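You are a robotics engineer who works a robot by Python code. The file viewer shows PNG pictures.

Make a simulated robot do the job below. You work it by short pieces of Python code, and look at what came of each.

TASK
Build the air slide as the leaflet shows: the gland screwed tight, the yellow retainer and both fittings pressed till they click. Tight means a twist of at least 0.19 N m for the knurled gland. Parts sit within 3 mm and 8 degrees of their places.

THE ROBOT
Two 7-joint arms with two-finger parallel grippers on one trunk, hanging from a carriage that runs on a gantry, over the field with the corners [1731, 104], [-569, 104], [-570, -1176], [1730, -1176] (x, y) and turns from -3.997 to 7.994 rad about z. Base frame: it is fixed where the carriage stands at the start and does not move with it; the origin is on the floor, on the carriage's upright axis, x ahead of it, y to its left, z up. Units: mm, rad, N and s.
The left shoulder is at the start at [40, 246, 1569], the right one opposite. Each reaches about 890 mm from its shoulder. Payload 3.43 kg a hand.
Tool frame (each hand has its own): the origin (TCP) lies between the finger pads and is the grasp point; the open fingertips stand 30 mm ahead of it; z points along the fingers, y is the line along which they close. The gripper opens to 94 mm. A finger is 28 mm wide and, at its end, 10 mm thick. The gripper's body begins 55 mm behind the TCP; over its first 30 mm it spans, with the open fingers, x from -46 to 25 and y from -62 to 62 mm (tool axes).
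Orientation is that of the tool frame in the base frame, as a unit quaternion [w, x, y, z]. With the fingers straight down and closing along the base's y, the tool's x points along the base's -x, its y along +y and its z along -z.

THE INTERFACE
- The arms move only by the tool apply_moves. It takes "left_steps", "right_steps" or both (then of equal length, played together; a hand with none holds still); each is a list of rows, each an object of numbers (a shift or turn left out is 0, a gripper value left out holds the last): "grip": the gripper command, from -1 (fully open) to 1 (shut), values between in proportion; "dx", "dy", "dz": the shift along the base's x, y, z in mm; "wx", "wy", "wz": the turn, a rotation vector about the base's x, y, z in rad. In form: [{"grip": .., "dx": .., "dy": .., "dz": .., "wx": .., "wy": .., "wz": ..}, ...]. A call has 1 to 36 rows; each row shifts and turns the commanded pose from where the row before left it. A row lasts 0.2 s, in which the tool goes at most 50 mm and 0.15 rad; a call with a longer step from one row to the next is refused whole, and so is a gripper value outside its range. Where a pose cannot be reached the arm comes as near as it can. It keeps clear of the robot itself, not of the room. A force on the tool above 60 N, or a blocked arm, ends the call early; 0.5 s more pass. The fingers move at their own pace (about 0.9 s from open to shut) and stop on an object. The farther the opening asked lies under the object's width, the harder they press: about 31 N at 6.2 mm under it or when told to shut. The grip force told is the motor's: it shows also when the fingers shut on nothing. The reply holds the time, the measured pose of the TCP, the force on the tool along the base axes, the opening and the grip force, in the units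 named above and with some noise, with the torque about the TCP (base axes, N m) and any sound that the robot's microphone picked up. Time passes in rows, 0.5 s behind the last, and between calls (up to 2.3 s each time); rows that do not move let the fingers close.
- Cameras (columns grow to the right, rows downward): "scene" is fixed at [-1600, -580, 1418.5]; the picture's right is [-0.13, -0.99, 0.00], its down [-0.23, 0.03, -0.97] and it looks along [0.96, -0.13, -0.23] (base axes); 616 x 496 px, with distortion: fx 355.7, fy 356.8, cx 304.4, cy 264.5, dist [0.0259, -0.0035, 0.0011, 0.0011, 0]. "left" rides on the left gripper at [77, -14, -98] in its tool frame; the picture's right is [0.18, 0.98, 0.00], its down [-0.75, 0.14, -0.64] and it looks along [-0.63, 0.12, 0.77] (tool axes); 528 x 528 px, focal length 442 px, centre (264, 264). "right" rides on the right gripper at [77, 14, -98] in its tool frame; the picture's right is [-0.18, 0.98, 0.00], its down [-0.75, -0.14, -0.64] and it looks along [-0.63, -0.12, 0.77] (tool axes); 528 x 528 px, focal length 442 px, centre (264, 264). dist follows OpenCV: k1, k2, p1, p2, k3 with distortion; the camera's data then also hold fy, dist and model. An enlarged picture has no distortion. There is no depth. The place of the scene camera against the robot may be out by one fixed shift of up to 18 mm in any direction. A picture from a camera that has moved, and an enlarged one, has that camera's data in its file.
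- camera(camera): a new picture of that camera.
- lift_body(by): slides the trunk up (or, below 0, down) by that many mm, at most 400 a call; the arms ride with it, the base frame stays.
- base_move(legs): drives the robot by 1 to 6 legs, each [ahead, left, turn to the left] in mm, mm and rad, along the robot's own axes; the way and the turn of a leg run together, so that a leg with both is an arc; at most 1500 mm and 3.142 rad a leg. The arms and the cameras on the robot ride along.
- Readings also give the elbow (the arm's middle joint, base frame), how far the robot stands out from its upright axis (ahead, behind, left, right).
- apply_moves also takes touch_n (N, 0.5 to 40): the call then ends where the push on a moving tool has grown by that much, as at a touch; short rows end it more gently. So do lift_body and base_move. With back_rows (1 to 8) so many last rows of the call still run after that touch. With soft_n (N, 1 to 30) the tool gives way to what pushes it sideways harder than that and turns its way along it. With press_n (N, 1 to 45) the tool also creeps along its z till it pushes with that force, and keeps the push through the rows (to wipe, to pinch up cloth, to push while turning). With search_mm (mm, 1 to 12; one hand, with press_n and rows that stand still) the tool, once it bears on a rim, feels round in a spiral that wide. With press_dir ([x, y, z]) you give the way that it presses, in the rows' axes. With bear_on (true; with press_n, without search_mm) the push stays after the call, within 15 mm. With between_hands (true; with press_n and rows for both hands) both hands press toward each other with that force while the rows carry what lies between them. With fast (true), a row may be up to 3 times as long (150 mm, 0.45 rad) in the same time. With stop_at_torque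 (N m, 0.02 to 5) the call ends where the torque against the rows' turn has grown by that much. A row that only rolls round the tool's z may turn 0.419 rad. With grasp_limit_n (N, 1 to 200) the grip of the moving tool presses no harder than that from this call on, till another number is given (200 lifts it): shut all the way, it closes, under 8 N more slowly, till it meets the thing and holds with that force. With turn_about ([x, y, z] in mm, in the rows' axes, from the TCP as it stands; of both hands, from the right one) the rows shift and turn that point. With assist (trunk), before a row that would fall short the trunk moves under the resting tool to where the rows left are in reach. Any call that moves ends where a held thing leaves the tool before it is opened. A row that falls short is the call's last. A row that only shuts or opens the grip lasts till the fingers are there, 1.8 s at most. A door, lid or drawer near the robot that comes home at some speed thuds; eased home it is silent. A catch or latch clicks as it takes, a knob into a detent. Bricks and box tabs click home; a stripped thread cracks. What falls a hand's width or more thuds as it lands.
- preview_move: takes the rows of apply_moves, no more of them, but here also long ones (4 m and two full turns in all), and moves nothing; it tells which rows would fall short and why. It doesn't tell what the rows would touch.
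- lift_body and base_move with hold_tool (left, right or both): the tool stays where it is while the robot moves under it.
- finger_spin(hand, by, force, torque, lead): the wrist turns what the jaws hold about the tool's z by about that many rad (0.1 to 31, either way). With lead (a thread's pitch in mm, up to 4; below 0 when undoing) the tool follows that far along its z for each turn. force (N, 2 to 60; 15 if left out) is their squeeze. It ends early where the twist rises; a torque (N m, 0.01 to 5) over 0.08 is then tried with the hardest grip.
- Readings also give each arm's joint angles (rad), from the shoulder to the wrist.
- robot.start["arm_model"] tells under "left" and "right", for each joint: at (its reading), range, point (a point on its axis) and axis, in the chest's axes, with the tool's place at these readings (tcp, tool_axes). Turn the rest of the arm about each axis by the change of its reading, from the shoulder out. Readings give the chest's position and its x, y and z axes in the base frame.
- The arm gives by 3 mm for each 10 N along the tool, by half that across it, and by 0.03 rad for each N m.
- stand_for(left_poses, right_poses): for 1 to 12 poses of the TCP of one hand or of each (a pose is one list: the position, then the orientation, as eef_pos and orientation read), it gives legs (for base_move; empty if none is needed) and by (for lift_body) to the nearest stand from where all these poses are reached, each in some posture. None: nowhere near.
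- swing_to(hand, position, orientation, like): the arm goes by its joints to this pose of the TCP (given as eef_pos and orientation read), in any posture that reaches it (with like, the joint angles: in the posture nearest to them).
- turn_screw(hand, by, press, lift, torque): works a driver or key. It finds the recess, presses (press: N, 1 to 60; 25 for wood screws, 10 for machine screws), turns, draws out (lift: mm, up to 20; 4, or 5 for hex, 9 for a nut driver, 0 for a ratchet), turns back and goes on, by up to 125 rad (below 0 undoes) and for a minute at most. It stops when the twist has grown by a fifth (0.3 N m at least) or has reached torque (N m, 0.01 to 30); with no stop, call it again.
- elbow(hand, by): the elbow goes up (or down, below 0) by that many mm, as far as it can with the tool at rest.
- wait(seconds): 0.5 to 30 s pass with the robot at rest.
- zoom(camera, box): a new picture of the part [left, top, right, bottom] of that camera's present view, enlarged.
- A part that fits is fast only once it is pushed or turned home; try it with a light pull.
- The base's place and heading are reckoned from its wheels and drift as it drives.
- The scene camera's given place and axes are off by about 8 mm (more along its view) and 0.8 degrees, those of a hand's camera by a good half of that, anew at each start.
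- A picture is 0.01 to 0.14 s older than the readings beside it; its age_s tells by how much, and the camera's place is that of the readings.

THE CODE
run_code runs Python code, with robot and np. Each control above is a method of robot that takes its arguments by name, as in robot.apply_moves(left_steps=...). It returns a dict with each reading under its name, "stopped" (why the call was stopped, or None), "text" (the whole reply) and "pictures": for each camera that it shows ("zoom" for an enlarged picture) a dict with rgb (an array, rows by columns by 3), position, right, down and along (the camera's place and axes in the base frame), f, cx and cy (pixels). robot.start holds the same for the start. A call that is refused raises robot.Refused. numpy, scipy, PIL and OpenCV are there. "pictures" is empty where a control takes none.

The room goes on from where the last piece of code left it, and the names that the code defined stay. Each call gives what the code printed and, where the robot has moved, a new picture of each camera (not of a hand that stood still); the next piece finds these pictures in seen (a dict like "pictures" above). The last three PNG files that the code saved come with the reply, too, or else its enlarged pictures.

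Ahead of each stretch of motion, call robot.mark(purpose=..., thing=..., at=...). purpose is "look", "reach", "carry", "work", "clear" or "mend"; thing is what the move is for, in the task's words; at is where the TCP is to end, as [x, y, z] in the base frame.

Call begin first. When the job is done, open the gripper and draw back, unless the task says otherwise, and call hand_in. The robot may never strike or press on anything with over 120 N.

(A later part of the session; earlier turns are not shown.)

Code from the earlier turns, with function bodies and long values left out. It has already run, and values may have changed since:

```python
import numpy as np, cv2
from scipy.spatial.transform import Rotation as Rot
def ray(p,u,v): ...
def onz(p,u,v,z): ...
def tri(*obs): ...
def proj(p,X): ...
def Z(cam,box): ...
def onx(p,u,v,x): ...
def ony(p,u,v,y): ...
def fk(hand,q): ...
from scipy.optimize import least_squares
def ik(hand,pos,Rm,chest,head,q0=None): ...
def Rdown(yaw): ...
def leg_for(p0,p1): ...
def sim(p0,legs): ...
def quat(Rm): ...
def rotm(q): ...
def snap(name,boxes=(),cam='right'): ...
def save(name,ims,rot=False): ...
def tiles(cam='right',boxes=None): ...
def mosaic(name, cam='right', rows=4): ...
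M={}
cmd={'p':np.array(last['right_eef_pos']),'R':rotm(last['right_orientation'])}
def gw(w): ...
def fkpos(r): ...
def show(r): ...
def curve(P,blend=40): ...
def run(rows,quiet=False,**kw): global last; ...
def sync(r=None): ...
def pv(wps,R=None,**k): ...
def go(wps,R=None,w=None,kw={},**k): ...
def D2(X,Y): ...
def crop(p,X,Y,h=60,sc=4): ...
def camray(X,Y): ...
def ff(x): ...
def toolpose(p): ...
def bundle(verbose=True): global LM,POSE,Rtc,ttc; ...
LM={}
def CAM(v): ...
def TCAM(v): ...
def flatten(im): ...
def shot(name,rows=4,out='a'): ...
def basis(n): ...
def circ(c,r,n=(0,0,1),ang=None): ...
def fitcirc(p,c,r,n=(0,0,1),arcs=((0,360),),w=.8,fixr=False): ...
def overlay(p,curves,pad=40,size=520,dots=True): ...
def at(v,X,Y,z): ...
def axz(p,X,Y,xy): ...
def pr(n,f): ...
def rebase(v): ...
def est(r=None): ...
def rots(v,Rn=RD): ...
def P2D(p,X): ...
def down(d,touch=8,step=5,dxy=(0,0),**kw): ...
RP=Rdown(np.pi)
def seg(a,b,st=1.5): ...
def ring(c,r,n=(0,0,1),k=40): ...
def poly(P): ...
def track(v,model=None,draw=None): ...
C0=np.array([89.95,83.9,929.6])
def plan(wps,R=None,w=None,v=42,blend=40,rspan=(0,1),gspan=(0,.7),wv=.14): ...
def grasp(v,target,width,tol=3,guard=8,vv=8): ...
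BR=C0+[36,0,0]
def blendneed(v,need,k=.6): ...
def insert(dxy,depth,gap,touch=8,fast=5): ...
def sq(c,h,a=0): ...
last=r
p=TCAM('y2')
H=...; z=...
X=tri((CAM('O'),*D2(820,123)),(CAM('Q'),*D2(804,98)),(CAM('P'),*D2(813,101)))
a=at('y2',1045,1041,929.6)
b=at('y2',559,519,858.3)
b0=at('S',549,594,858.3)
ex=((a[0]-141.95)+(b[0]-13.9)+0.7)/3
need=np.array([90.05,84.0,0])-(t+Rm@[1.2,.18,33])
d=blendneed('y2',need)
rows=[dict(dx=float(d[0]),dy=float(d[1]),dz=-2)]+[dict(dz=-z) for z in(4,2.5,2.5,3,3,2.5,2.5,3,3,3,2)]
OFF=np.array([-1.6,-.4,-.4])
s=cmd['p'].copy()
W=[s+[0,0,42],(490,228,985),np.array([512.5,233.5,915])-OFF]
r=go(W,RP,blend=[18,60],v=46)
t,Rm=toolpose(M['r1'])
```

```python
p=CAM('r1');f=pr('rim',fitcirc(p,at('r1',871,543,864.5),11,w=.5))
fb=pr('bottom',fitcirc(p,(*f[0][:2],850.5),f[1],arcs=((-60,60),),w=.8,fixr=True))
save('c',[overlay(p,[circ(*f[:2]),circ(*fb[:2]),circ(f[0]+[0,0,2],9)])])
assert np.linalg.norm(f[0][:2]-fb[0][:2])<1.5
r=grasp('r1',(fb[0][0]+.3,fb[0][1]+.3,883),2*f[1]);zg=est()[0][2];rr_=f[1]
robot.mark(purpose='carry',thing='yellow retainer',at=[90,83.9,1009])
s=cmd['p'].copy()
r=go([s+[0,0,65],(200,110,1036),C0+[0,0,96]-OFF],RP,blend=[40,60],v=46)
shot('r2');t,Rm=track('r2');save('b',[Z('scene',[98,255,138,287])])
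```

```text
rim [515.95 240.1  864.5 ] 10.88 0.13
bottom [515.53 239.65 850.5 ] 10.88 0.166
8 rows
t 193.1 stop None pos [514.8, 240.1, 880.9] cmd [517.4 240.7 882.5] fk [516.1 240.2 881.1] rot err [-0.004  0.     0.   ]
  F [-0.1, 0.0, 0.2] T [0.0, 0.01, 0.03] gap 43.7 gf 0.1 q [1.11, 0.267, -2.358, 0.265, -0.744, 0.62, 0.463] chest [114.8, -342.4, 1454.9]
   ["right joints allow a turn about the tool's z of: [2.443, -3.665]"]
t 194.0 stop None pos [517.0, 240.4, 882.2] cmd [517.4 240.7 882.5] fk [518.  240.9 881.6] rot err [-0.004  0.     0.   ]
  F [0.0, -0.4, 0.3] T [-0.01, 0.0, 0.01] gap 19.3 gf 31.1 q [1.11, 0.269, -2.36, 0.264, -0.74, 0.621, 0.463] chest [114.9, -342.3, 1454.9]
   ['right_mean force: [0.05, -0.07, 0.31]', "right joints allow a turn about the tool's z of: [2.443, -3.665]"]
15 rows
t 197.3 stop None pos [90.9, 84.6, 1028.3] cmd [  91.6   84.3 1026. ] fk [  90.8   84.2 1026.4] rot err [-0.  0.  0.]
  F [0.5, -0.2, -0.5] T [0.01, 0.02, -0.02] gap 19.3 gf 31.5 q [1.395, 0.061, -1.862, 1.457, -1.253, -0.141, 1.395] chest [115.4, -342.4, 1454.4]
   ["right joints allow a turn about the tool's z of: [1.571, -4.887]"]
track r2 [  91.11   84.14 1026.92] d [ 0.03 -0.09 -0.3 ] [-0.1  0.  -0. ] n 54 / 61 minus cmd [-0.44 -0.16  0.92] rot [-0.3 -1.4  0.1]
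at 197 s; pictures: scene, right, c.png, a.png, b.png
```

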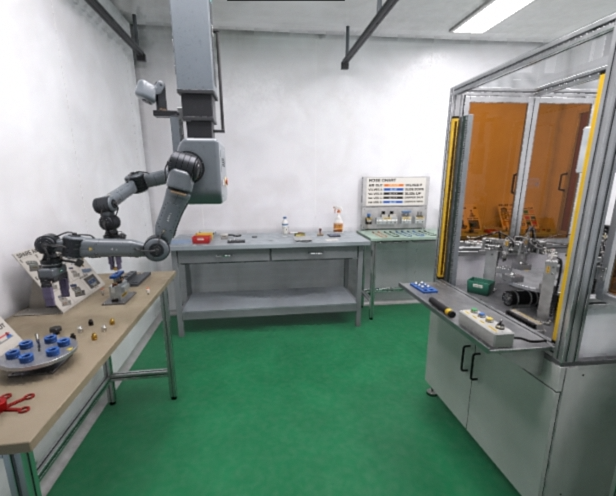

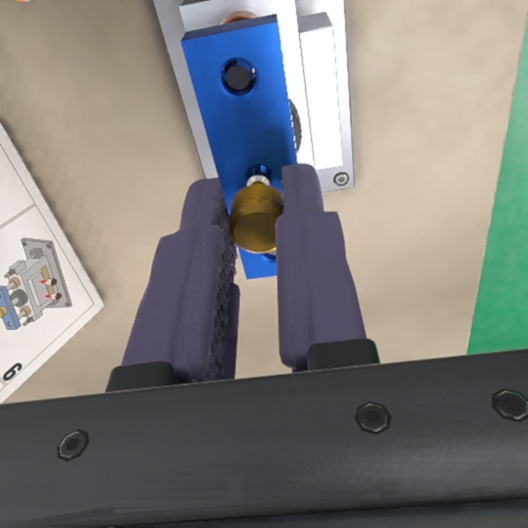

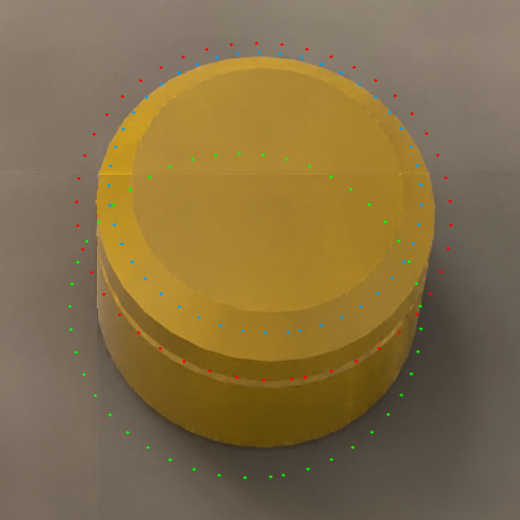

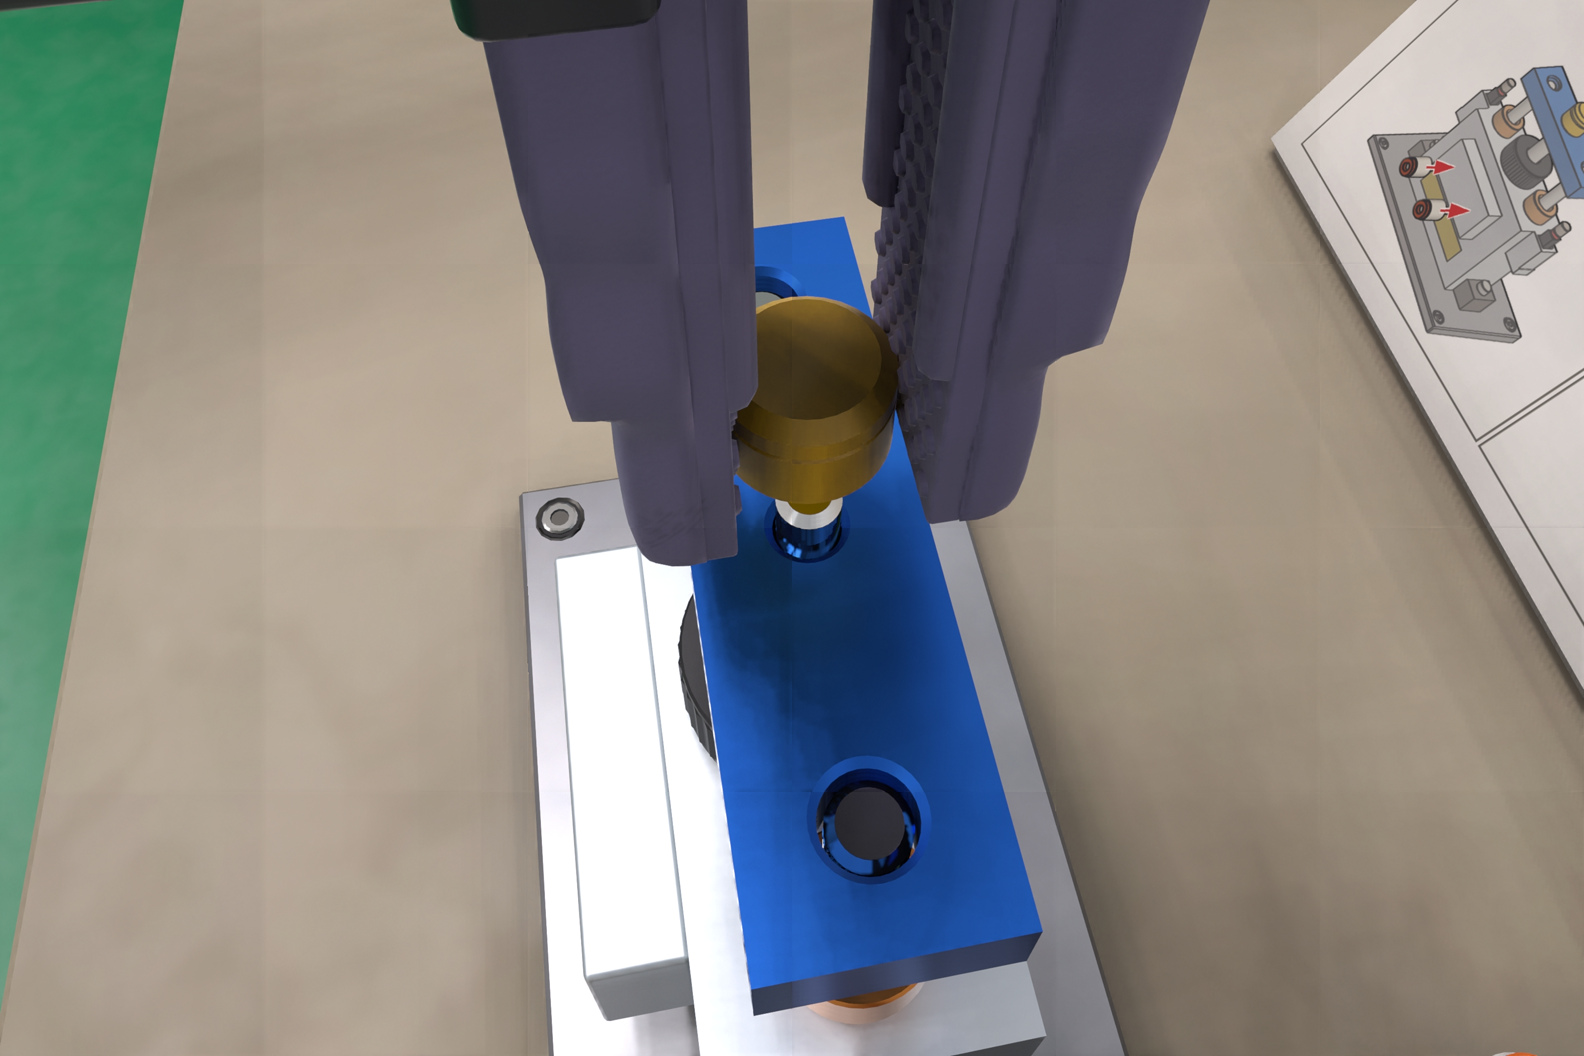

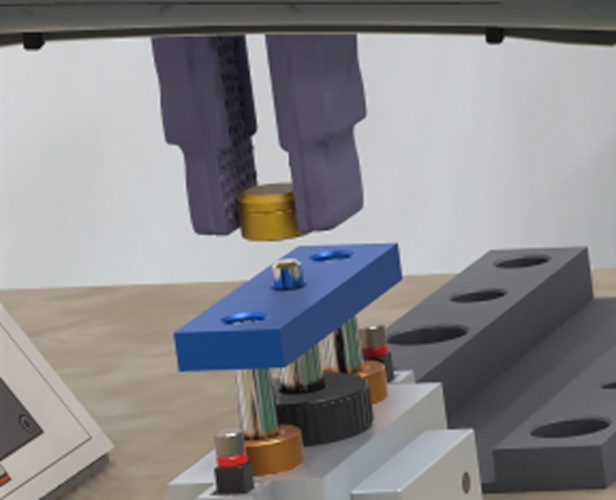

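```python
p=CAM('r1');f=pr('rim',fitcirc(p,at('r1',871,543,862.5),10,w=.3));fb=pr('bottom',fitcirc(p,(*f[0][:2],850.5),10,arcs=((-60,60),),w=.8,fixr=True));print(at('r1',347,752,874.9),at('r1',402,828,850.5))
p=TCAM('r2');ft=pr('top',fitcirc(p,onz(p,*D2(807,358),17.3),8,arcs=((-130,50),),w=.4));fr=pr('rim',fitcirc(p,ft[0]+[0,0,2],10,arcs=((-50,50),(150,230)),w=.3))
fb=pr('bot',fitcirc(p,ft[0]+[0,0,13.7],10,arcs=((-60,50),),w=.5,fixr=True))
g=pr('tip',fitcirc(CAM('r2'),at('r2',809,501,983.4),4,arcs=((-85,85),),w=.4,fixr=True))
g2=pr('yhole',fitcirc(CAM('r2'),at('r2',869,819,976.7),6.65,w=.4))
t,Rm=POSE['r2'];need=g[0]-(t+Rm@fb[0]);print(need,blendneed('r2',need))
save('c',[overlay(p,[circ(*ft[:2]),circ(*fr[:2]),circ(*fb[:2])]),overlay(CAM('r2'),[circ(*g[:2])])])
```

```text
rim [514.83 240.54 862.5 ] 9.96 0.016
bottom [514.64 240.58 850.5 ] 10.0 0.004
[535.48849115 179.96199989 874.9       ] [535.59759583 180.12585714 850.5       ]
top [-1.37  0.31 17.3 ] 7.92 0.002
rim [-1.38  0.31 19.3 ] 9.91 0.017
bot [-1.62  0.27 31.  ] 10.0 0.02
tip [ 91.87  84.01 983.4 ] 4.0 0.017
yhole [127.35  83.95 976.7 ] 6.67 0.0
[  2.33347773   0.15383912 -12.51715357] [3.02902307 0.29635394]
at 197 s; pictures: c.png
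```

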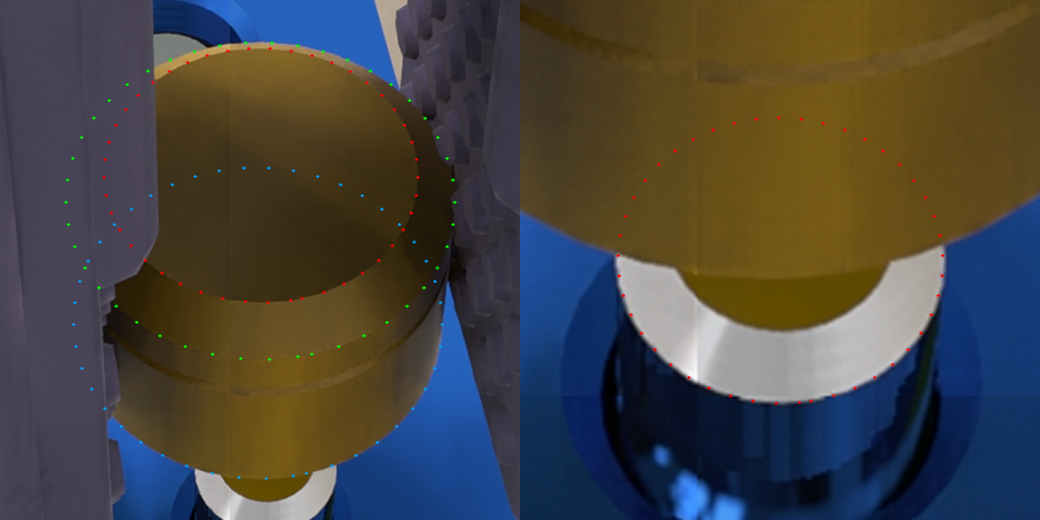

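```python
def pnp(v,pairs):
    t0,R0_=toolpose(M[v]);P=np.array([a for a,b,s in pairs],float);U=np.array([camray(*b)[:2] for a,b,s in pairs]);S=np.array([s for a,b,s in pairs])[:,None]
    def f(x):
        q=((P-t0-x[:3])@(Rot.from_rotvec(x[3:]).as_matrix()@R0_)-ttc)@Rtc
        return np.r_[((q[:,:2]/q[:,2:]-U)*q[:,2:]/S).ravel(),x[:3]/.7,x[3:]/.001]
    s=least_squares(f,np.zeros(6),x_scale=[1,1,1,.003,.003,.003]);x=s.x
    POSE[v]=(t0+x[:3],Rot.from_rotvec(x[3:]).as_matrix()@R0_);print('pnp',POSE[v][0].round(2),'minus cmd',(POSE[v][0]-M[v]['cmd'][0]).round(2),s.fun.round(1));return POSE[v]
c2=CAM('r2')
t,Rm=pnp('r2',[((141.95,105.9,929.6),(1046,1036),.15),((13.8,42.9,858.3),(559.5,517),.3),((90.15,83.9,983.4),P2D(c2,g[0]),.25),((125.8,84,976.7),P2D(c2,g2[0]),.3)])
g=pr('tip',fitcirc(CAM('r2'),at('r2',809,501,983.4),4,arcs=((-85,85),),w=.4,fixr=True))
need=g[0]-(t+Rm@[-1.8,.2,31.8]);print(need,blendneed('r2',need))
```

```text
pnp [  89.42   84.08 1027.01] minus cmd [-2.13 -0.22  1.01] [ 0.3  0.8 -0.2 -0.1  0.3 -0.2 -0.4 -0.6 -2.4 -0.2 -0.3  0.1  0.4  0.1]
tip [ 90.11  83.97 983.4 ] 4.0 0.017
[  2.460538     0.0939743  -11.81197055] [2.14426544 0.20449627]
at 197 s; pictures: none, as the robot has not moved
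```

```python
rows=[dict(dx=1.6,dy=.1,dz=-2),dict(dx=.65,dz=-3)]+[dict(dz=-z) for z in(3,2,2,2,2,2,2)]
r=run(rows,touch_n=6)
if r['stopped']: cmd['p'][2]=est()[0][2]-OFF[2]-.3
shot('r3');print(toolpose(M['r3'])[0]);save('b',[Z('scene',[103,260,133,284])])
```

```text
t 199.8 stop stopped in row 9 (right hand): the force on the tool changed by as much as was asked; the commanded pose now lies on the row's line, as far along as the tool got pos [93.2, 84.7, 1010.6] cmd [  93.8   84.4 1006. ] fk [  94.6   84.3 1010.3] rot err [0.    0.    0.002]
  F [0.0, -0.3, 0.7] T [-0.03, -0.02, -0.02] gap 19.3 gf 30.9 q [1.368, 0.065, -1.878, 1.436, -1.227, -0.159, 1.37] chest [115.3, -342.4, 1454.3]
   ["right joints allow a turn about the tool's z of: [1.745, -4.712]", "stopped in row 9 (right hand): the force on the tool changed by as much as was asked; the commanded pose now lies on the row's line, as far along as the tool got"]
[  93.70602074   84.33781484 1010.51458804]
at 200 s; pictures: scene, right, a.png, b.png
```

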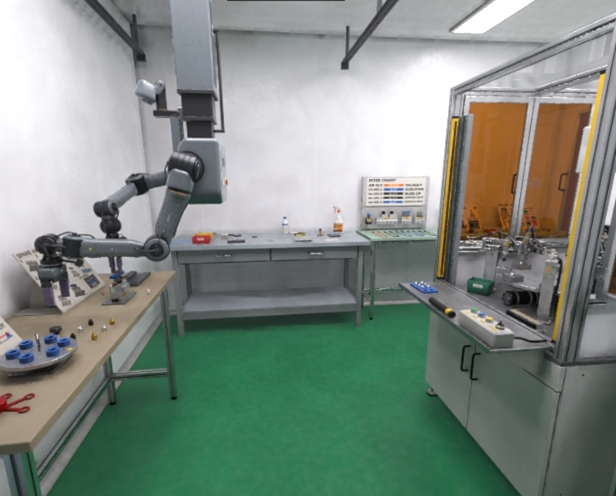

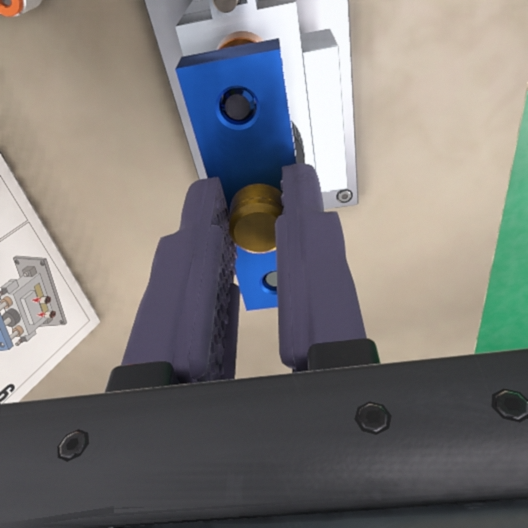

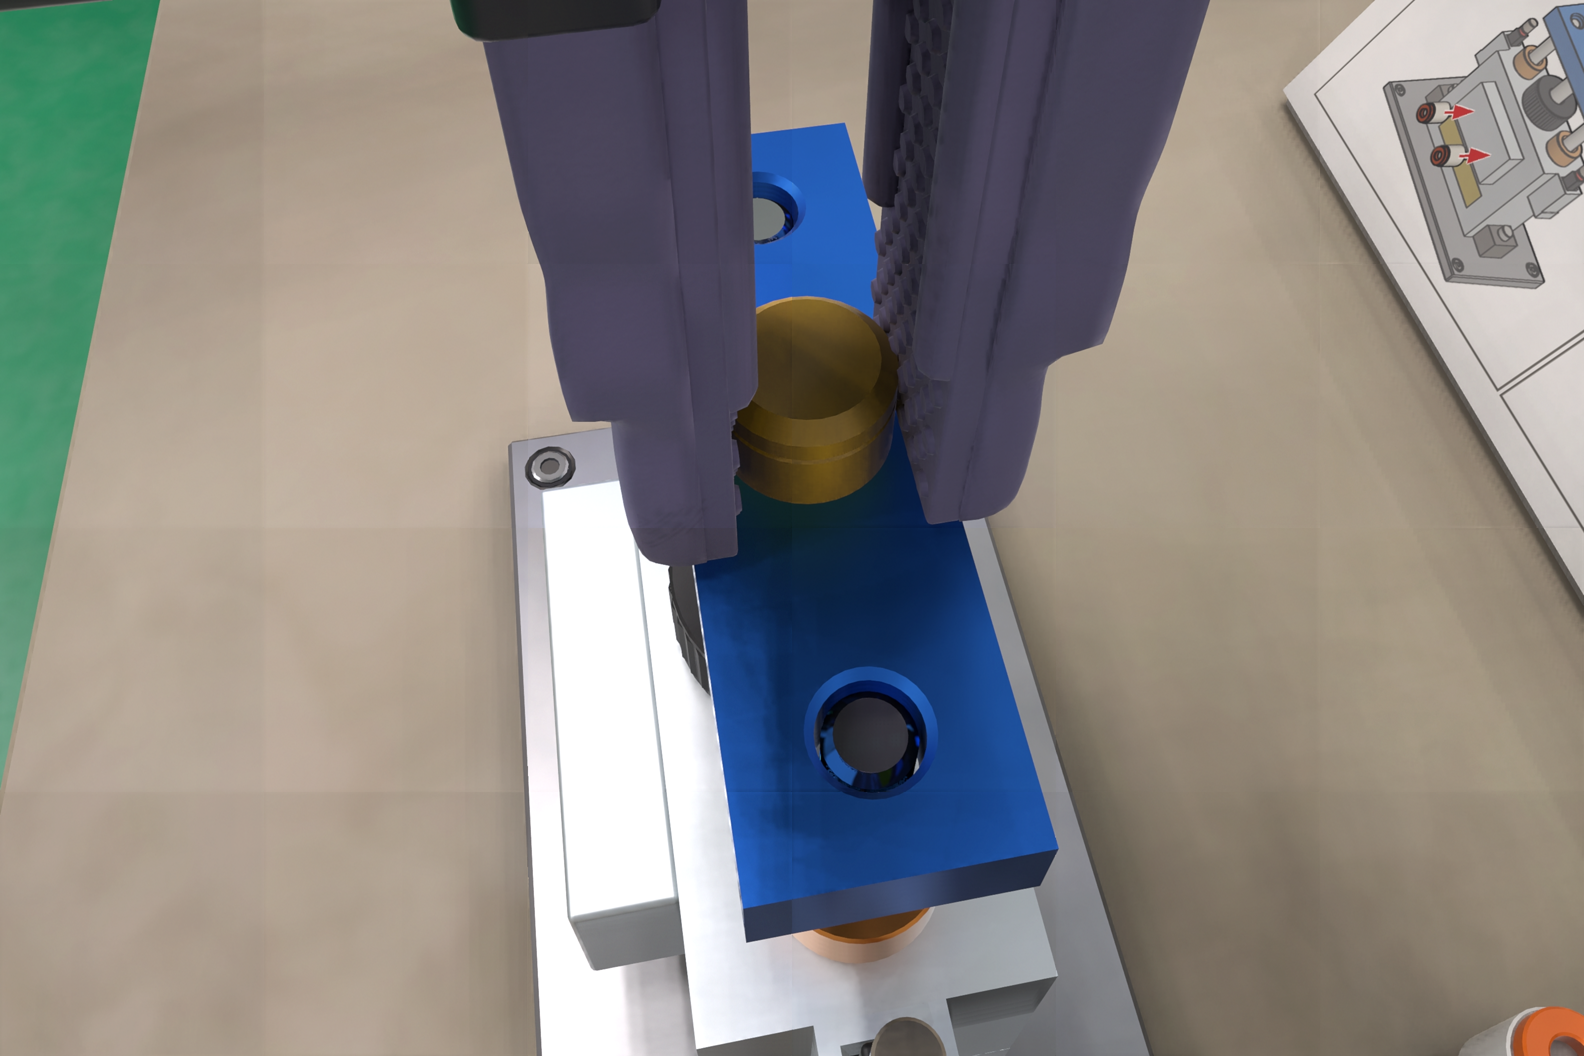

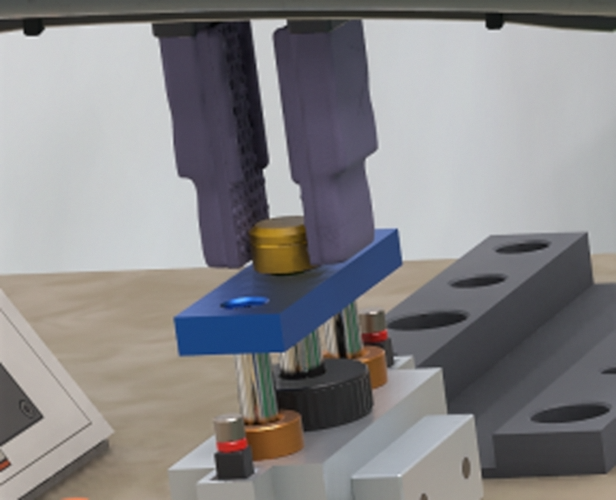

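```python
robot.mark(purpose='work',thing='yellow retainer',at=[92,84,1008.5])
r=run([dict(dz=-1.5)]*8,touch_n=30)
if r['stopped']: cmd['p'][2]=est()[0][2]-OFF[2]-.3
shot('r4');print(toolpose(M['r4'])[0]);save('b',[Z('scene',[103,260,133,284])])
```

```text
t 201.7 stop None pos [92.5, 85.0, 1009.7] cmd [ 93.8  84.4 998.5] fk [  91.9   84.1 1008.1] rot err [0.002 0.004 0.   ]
  F [0.5, -3.4, 26.3] T [-0.12, 0.01, -0.06] gap 19.2 gf 31.1 q [1.361, 0.061, -1.878, 1.426, -1.223, -0.159, 1.363] chest [114.1, -342.5, 1454.7]
   ["right joints allow a turn about the tool's z of: [1.745, -4.712]", 'heard: snap']
[  92.44580733   84.31666461 1008.4953322 ]
at 202 s; pictures: scene, a.png, b.png
```

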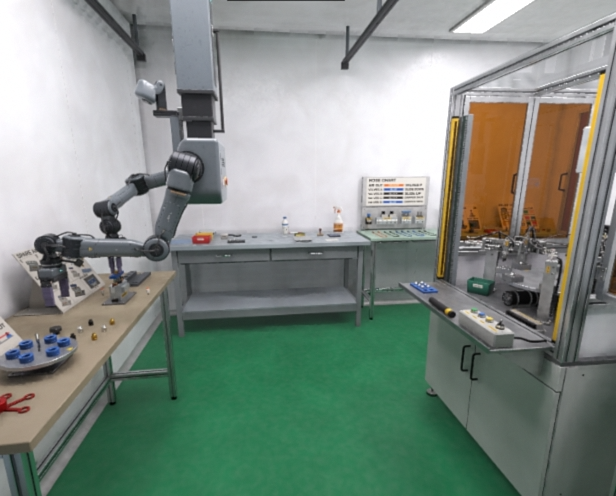

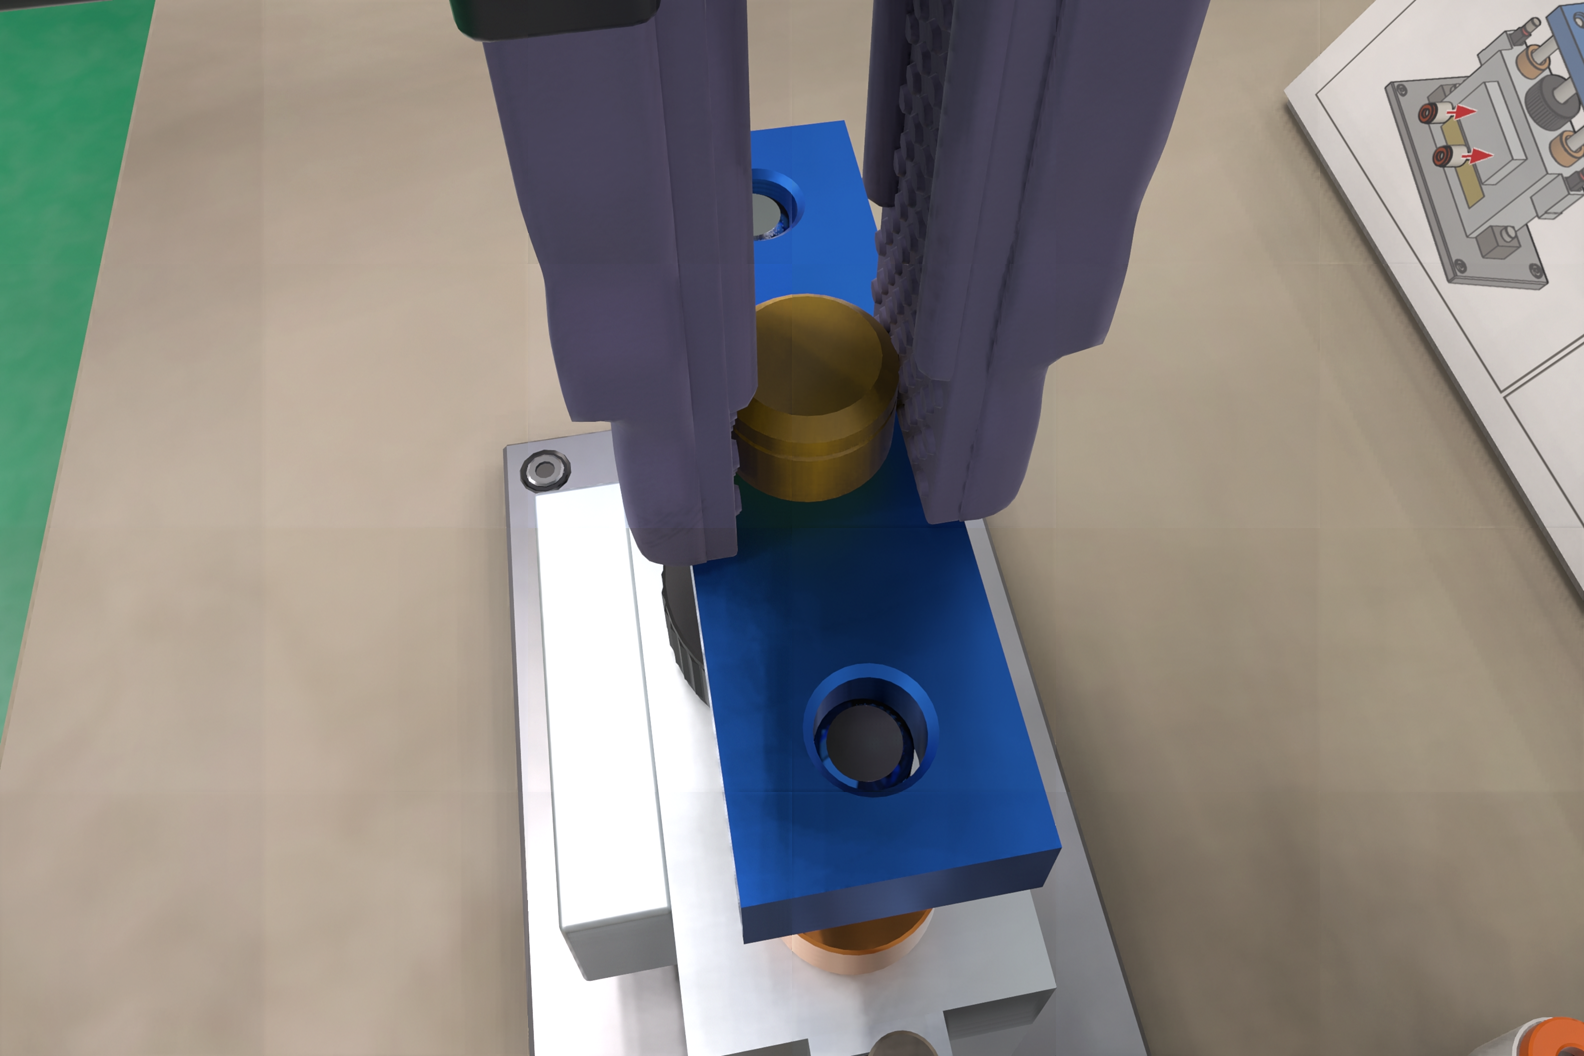

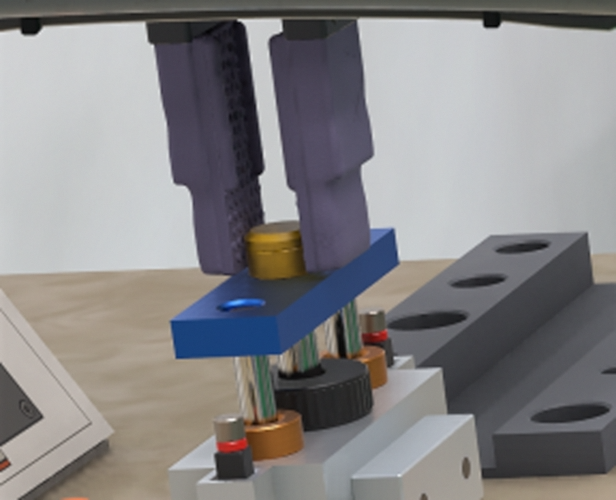

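```python
r=run([dict(dz=4),dict(dz=4),dict(dz=2.5),dict(dz=1.5),dict(dz=1)])
shot('r5');print(toolpose(M['r5'])[0]);save('b',[Z('scene',[103,260,133,284])])
```

```text
t 203.0 stop None pos [91.8, 83.4, 1012.5] cmd [  93.8   84.4 1011.5] fk [  91.6   83.7 1011.7] rot err [ 0.004 -0.     0.   ]
  F [-0.7, -0.2, -1.7] T [0.05, 0.08, -0.01] gap 18.8 gf 30.8 q [1.367, 0.066, -1.873, 1.438, -1.23, -0.164, 1.37] chest [112.9, -343.2, 1454.7]
   ["right joints allow a turn about the tool's z of: [1.745, -4.712]"]
[  91.93864966   83.10036204 1011.67569693]
at 203 s; pictures: scene, a.png, b.png
```

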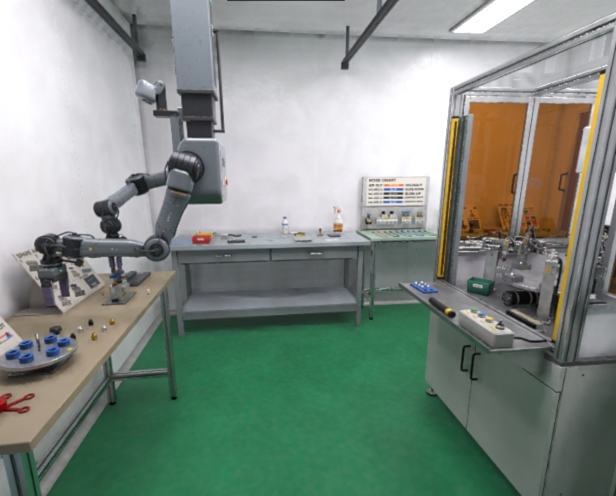

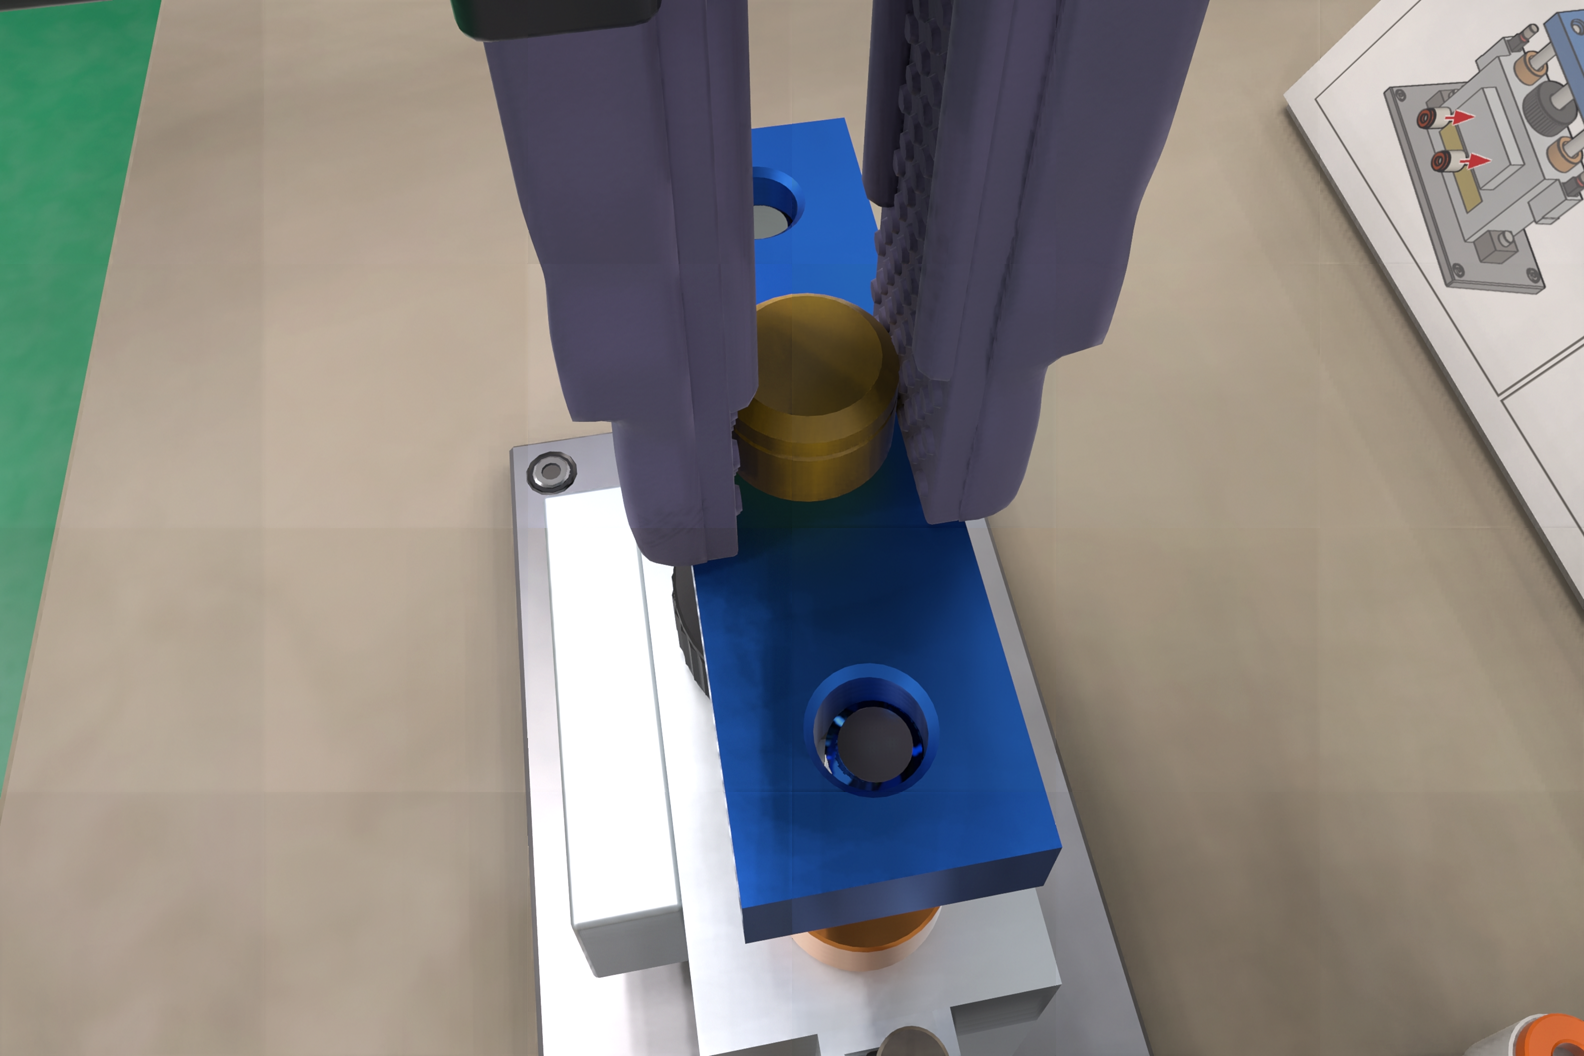

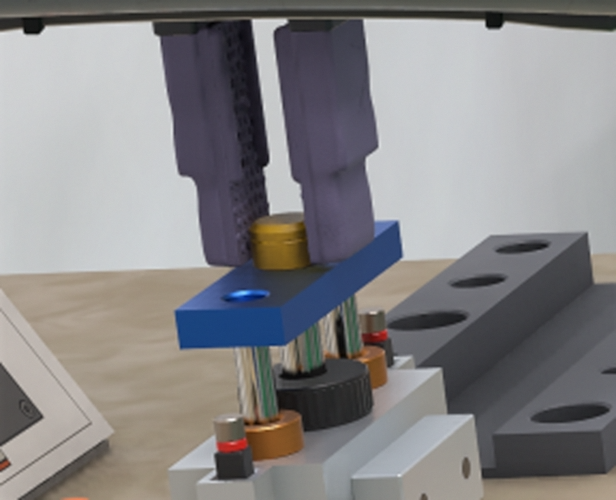

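```python
r=run([dict(dz=-1.5),dict(dz=-1.5),dict(dz=-.8)])
def side(c,r_): return circ(c,r_)
ims=[]
for v,n in(('H','fit2'),('P','fit2'),('Q','fit1')):
    f=pr(n,fitcirc(CAM(v),LM[n],3.1,w=.4));c=f[0]
    ims.append(overlay(CAM(v),[circ(c,7),circ(c-[0,0,4],8),circ(c-[0,0,23.5],8),circ([c[0],c[1],851],3)]))
save('a',ims)
al=np.radians(25)
def Rpick(yaw): return Rdown(yaw)@Rot.from_euler('y',-al).as_matrix()
av=np.array([np.sin(al),0,np.cos(al)])
RF=Rot.from_euler('x',np.pi/2).as_matrix()@Rpick(1.5*np.pi)
print(Rpick(1.5*np.pi)@av,RF@av,RF.round(2))
St=np.array([6,0,30])+5*av
ch=np.array(last['chest position'])
for yaw in(np.pi,1.25*np.pi,1.5*np.pi):
    q=last['right_joint angles'];Rp=Rpick(yaw)
    for n,P,Rm in(('pick1',np.array([137.2,-30.6,861])-Rp@St,Rp),('pre',np.array([71,10,905.4])-RF@St,RF),('in',np.array([71,45.9,905.4])-RF@St,RF),('pick2',np.array([157.7,186.7,861])-Rp@St,Rp)):
        q,e=ik('right',P,Rm,ch,1.566,q);J=fk('right',q)[2];Rc=Rot.from_euler('z',1.566).as_matrix()
        print(round(yaw,2),n,P.round(),q,e,'elbow',(ch+Rc@J[3]).round(),'j5',(ch+Rc@J[4]).round())
```

```text
t 203.7 stop None pos [92.3, 84.0, 1008.7] cmd [  93.8   84.4 1007.7] fk [  91.5   84.3 1009. ] rot err [ 0.002 -0.     0.   ]
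  F [-0.4, -0.6, 3.9] T [-0.07, 0.03, 0.02] gap 18.8 gf 31.0 q [1.361, 0.065, -1.874, 1.429, -1.225, -0.164, 1.365] chest [113.0, -343.1, 1454.9]
   ["right joints allow a turn about the tool's z of: [1.745, -4.712]"]
fit2 [157.81 186.7  884.32] 2.91 0.017
fit2 [157.6  186.56 884.32] 2.93 0.016
fit1 [137.26 -30.72 884.32] 2.94 0.017
[ 1.13780624e-32  5.12422376e-17 -1.00000000e+00] [ 1.13780624e-32  1.00000000e+00 -2.05509668e-16] [[ 0.    1.   -0.  ]
 [ 0.42 -0.    0.91]
 [ 0.91 -0.   -0.42]]
3.14 pick1 [144. -31. 896.] [ 1.15  0.46 -2.17  1.75 -0.41 -0.31  1.05] 0.0 elbow [ 488.  -25. 1310.] j5 [ 269.  -10. 1128.]
3.14 pre [ 71. -25. 913.] [ 0.9  -0.13 -2.38  1.48 -0.43 -1.74 -0.35] 0.0 elbow [ 295.  -57. 1230.] j5 [  96. -157. 1052.]
3.14 in [ 71.  11. 913.] [ 0.96 -0.13 -2.38  1.44 -0.43 -1.66 -0.35] 0.0 elbow [ 295.  -44. 1245.] j5 [  97. -123. 1057.]
3.14 pick2 [165. 187. 896.] [ 1.16  0.25 -1.96  0.98 -0.64  0.23  0.81] 0.0 elbow [ 417.   -2. 1310.] j5 [ 268.  175. 1143.]
3.93 pick1 [142. -25. 896.] [ 1.09  0.35 -1.95  1.51 -0.85 -0.    0.3 ] 0.0 elbow [ 450.  -19. 1293.] j5 [ 222.   54. 1138.]
3.93 pre [ 71. -25. 913.] [ 0.86 -0.13 -2.29  1.44 -0.75 -1.76 -0.11] 0.0 elbow [ 293.  -65. 1222.] j5 [  78. -152. 1058.]
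3.93 in [ 71.  11. 913.] [ 0.92 -0.14 -2.31  1.4  -0.75 -1.66 -0.09] 0.0 elbow [ 290.  -52. 1237.] j5 [  79. -123. 1060.]
3.93 pick2 [163. 192. 896.] [ 1.13 -0.17 -2.52  0.32 -0.64  0.98  0.25] 1.3 elbow [ 285.  -16. 1291.] j5 [ 205.  207. 1132.]
4.71 pick1 [137. -23. 896.] [ 1.09  0.09 -1.92  1.21 -1.22  0.08 -0.43] 0.0 elbow [ 362.   -8. 1288.] j5 [ 137.   86. 1142.]
4.71 pre [ 71. -25. 913.] [ 0.81 -0.14 -2.22  1.38 -1.03 -1.78  0.1 ] 0.0 elbow [ 288.  -77. 1212.] j5 [  62. -150. 1056.]
4.71 in [ 71.  11. 913.] [ 0.89 -0.17 -2.27  1.34 -1.02 -1.67  0.13] 0.0 elbow [ 280.  -60. 1232.] j5 [  61. -122. 1060.]
4.71 pick2 [158. 194. 896.] [ 1.18 -0.25 -2.52  0.37 -0.93  0.83 -0.6 ] 40.1 elbow [ 259.  -14. 1308.] j5 [ 151.  200. 1155.]
at 204 s; pictures: scene, a.png
```

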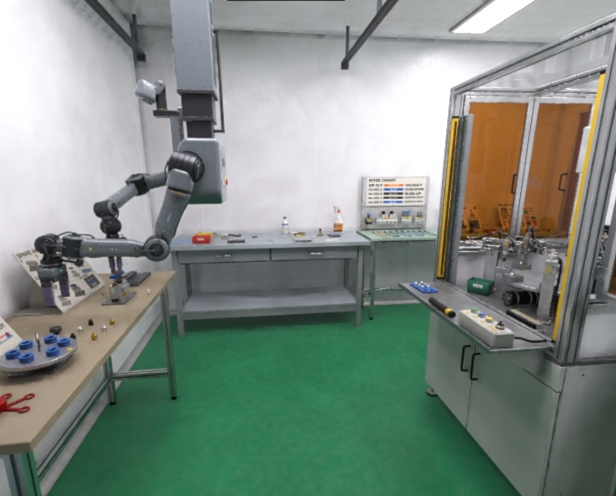

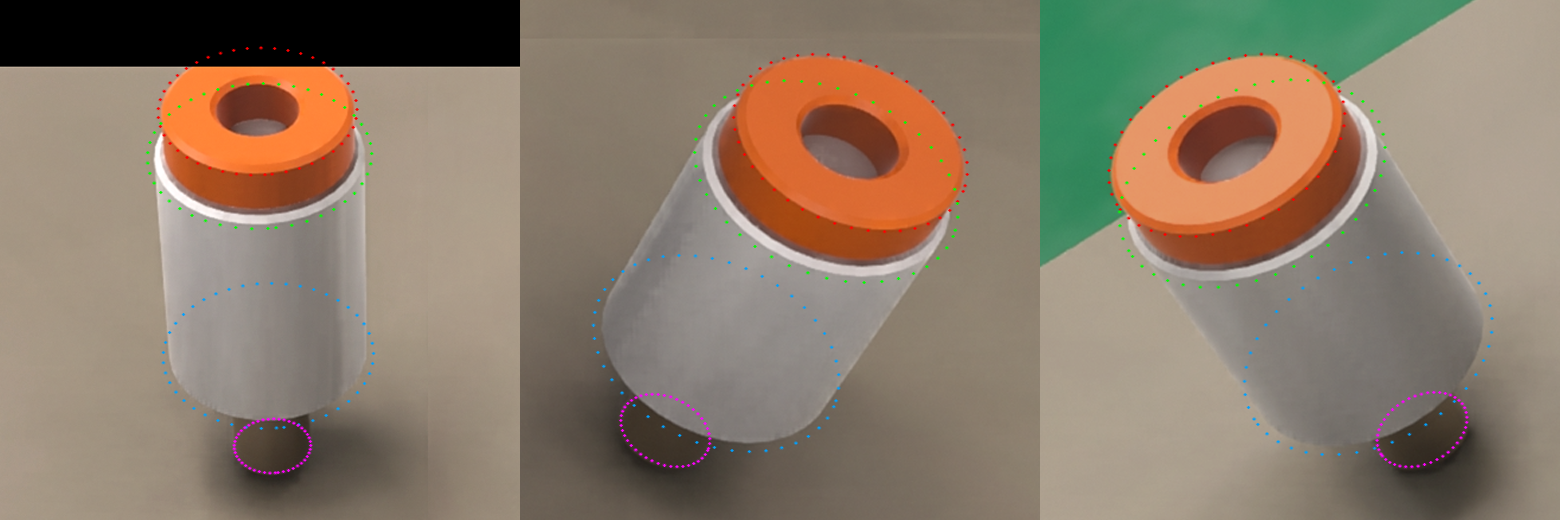

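```python
al=np.radians(30);av=np.array([np.sin(al),0,np.cos(al)]);St=np.array([7,0,30])+5*av
RK=Rpick(np.pi);RF=Rot.from_euler('x',np.pi/2).as_matrix()@Rpick(1.5*np.pi)
def boxpts(a,b,n=7): return np.array(np.meshgrid(*[np.linspace(a[i],b[i],n) for i in range(3)])).reshape(3,-1).T
HP=np.vstack([boxpts((-46,-62,-110),(25,62,-55)),boxpts((55,-12,-145),(108,42,-88)),boxpts((-48,-48,-240),(48,48,-110)),boxpts((-14,-34,-55),(14,34,30))])
OBS={'table':((-1000,-80,800),(590,460,850.4)),'body':((20,61,850),(160,107,948)),'top':((39,68,948),(141,100,991)),'port':((57,45.9,890),(123,62,919))}
def clear(rows,p0=None,R0_=None):
    p=cmd['p'].copy() if p0 is None else np.array(p0,float);Rm=cmd['R'].copy() if R0_ is None else R0_;best={}
    for i,x in enumerate(rows):
        p=p+[x.get('dx',0),x.get('dy',0),x.get('dz',0)];Rm=Rot.from_rotvec([x.get('wx',0),x.get('wy',0),x.get('wz',0)]).as_matrix()@Rm;W=HP@Rm.T+p
        ds={k:np.linalg.norm(np.maximum(0,np.maximum(np.array(a)-W,W-np.array(b))),axis=1).min() for k,(a,b) in OBS.items()}
        ds['leaflet']=(((246-W[:,1])+.57*(W[:,2]-857))/1.151)[W[:,0]<350].min()
        for k,d in ds.items():
            if k not in best or d<best[k][0]: best[k]=(round(float(d),1),i)
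    return best
OFF=np.array([-1.6,-.4,0.])
G1=np.array([137.25,-30.7,861])-RK@St
s=cmd['p'].copy()
rows1=plan([s+[0,0,24],(128,-15,1005),G1+[0,0,75]-OFF,G1+[0,0,30]-OFF],RK,blend=[14,40,20],v=36,rspan=(.15,.9))
print(len(rows1),clear(rows1[2:],s+[0,0,0]+sum(np.array([x['dx'],x['dy'],x['dz']]) for x in rows1[:2])))
sv=dict(cmd);cmd['p']=G1-OFF;cmd['R']=RK
PRE=lambda x:np.array([x,22,905.4])-RF@St
rows2=plan([G1+[0,0,35]-OFF,PRE(70.9)+[10,-20,6]-OFF,PRE(70.9)-OFF],RF,blend=[22,25],rspan=(.1,.92));print(len(rows2),clear(rows2))
cmd.update(sv)
def merge(rows,k=2):
    out=[]
    for i in range(0,len(rows),k): out.append({a:sum(x.get(a,0) for x in rows[i:i+k]) for a in('dx','dy','dz','wx','wy','wz')})
    return out
tx=robot.preview_move(right_steps=merge(rows1)+[dict(dz=-30)]+rows2+[dict(dy=30)])['text'];print(tx)
assert 'short' not in tx
robot.mark(purpose='clear',thing='yellow retainer',at=[92,84,1030])
run([{'grip':gw(36)}],quiet=True)
robot.mark(purpose='reach',thing='first fitting',at=[float(a) for a in G1])
r=run(rows1)
shot('f1');t,Rm=toolpose(M['f1']);print(t,t-cmd['p']);rots('f1',RK);save('b',[Z('scene',[98,255,158,303])])
```

```text
9 {'table': (42.1, 6), 'body': (35.6, 1), 'top': (0.0, 0), 'port': (42.2, 4), 'leaflet': (214.7, 0)}
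22 {'table': (13.4, 0), 'body': (30.0, 0), 'top': (36.3, 0), 'port': (25.0, 21), 'leaflet': (213.9, 0)}
every row is in reach
t 207.0 stop None pos [146.6, -30.1, 926.9] cmd [147.8 -30.3 925.5] fk [148.  -30.8 925.5] rot err [0.     0.0047 0.    ]
  F [0.3, -0.3, 0.3] T [-0.01, 0.0, 0.0] gap 35.9 gf 0.0 q [1.03, 0.611, -1.948, 1.834, -0.485, -0.309, 0.901] chest [115.2, -342.7, 1455.7]
   ["right joints allow a turn about the tool's z of: [2.967, -4.189]"]
[147.45578697 -30.73691198 925.99972612] [-0.3320352  -0.43691198  0.518964  ]
f1 [0.4 3.3 0.4] [0.  4.7 0. ] [-0.4  3.9 -0.9] [0.0, 0.965, 0.0, -0.261]
at 207 s; pictures: scene, right, a.png, b.png
```

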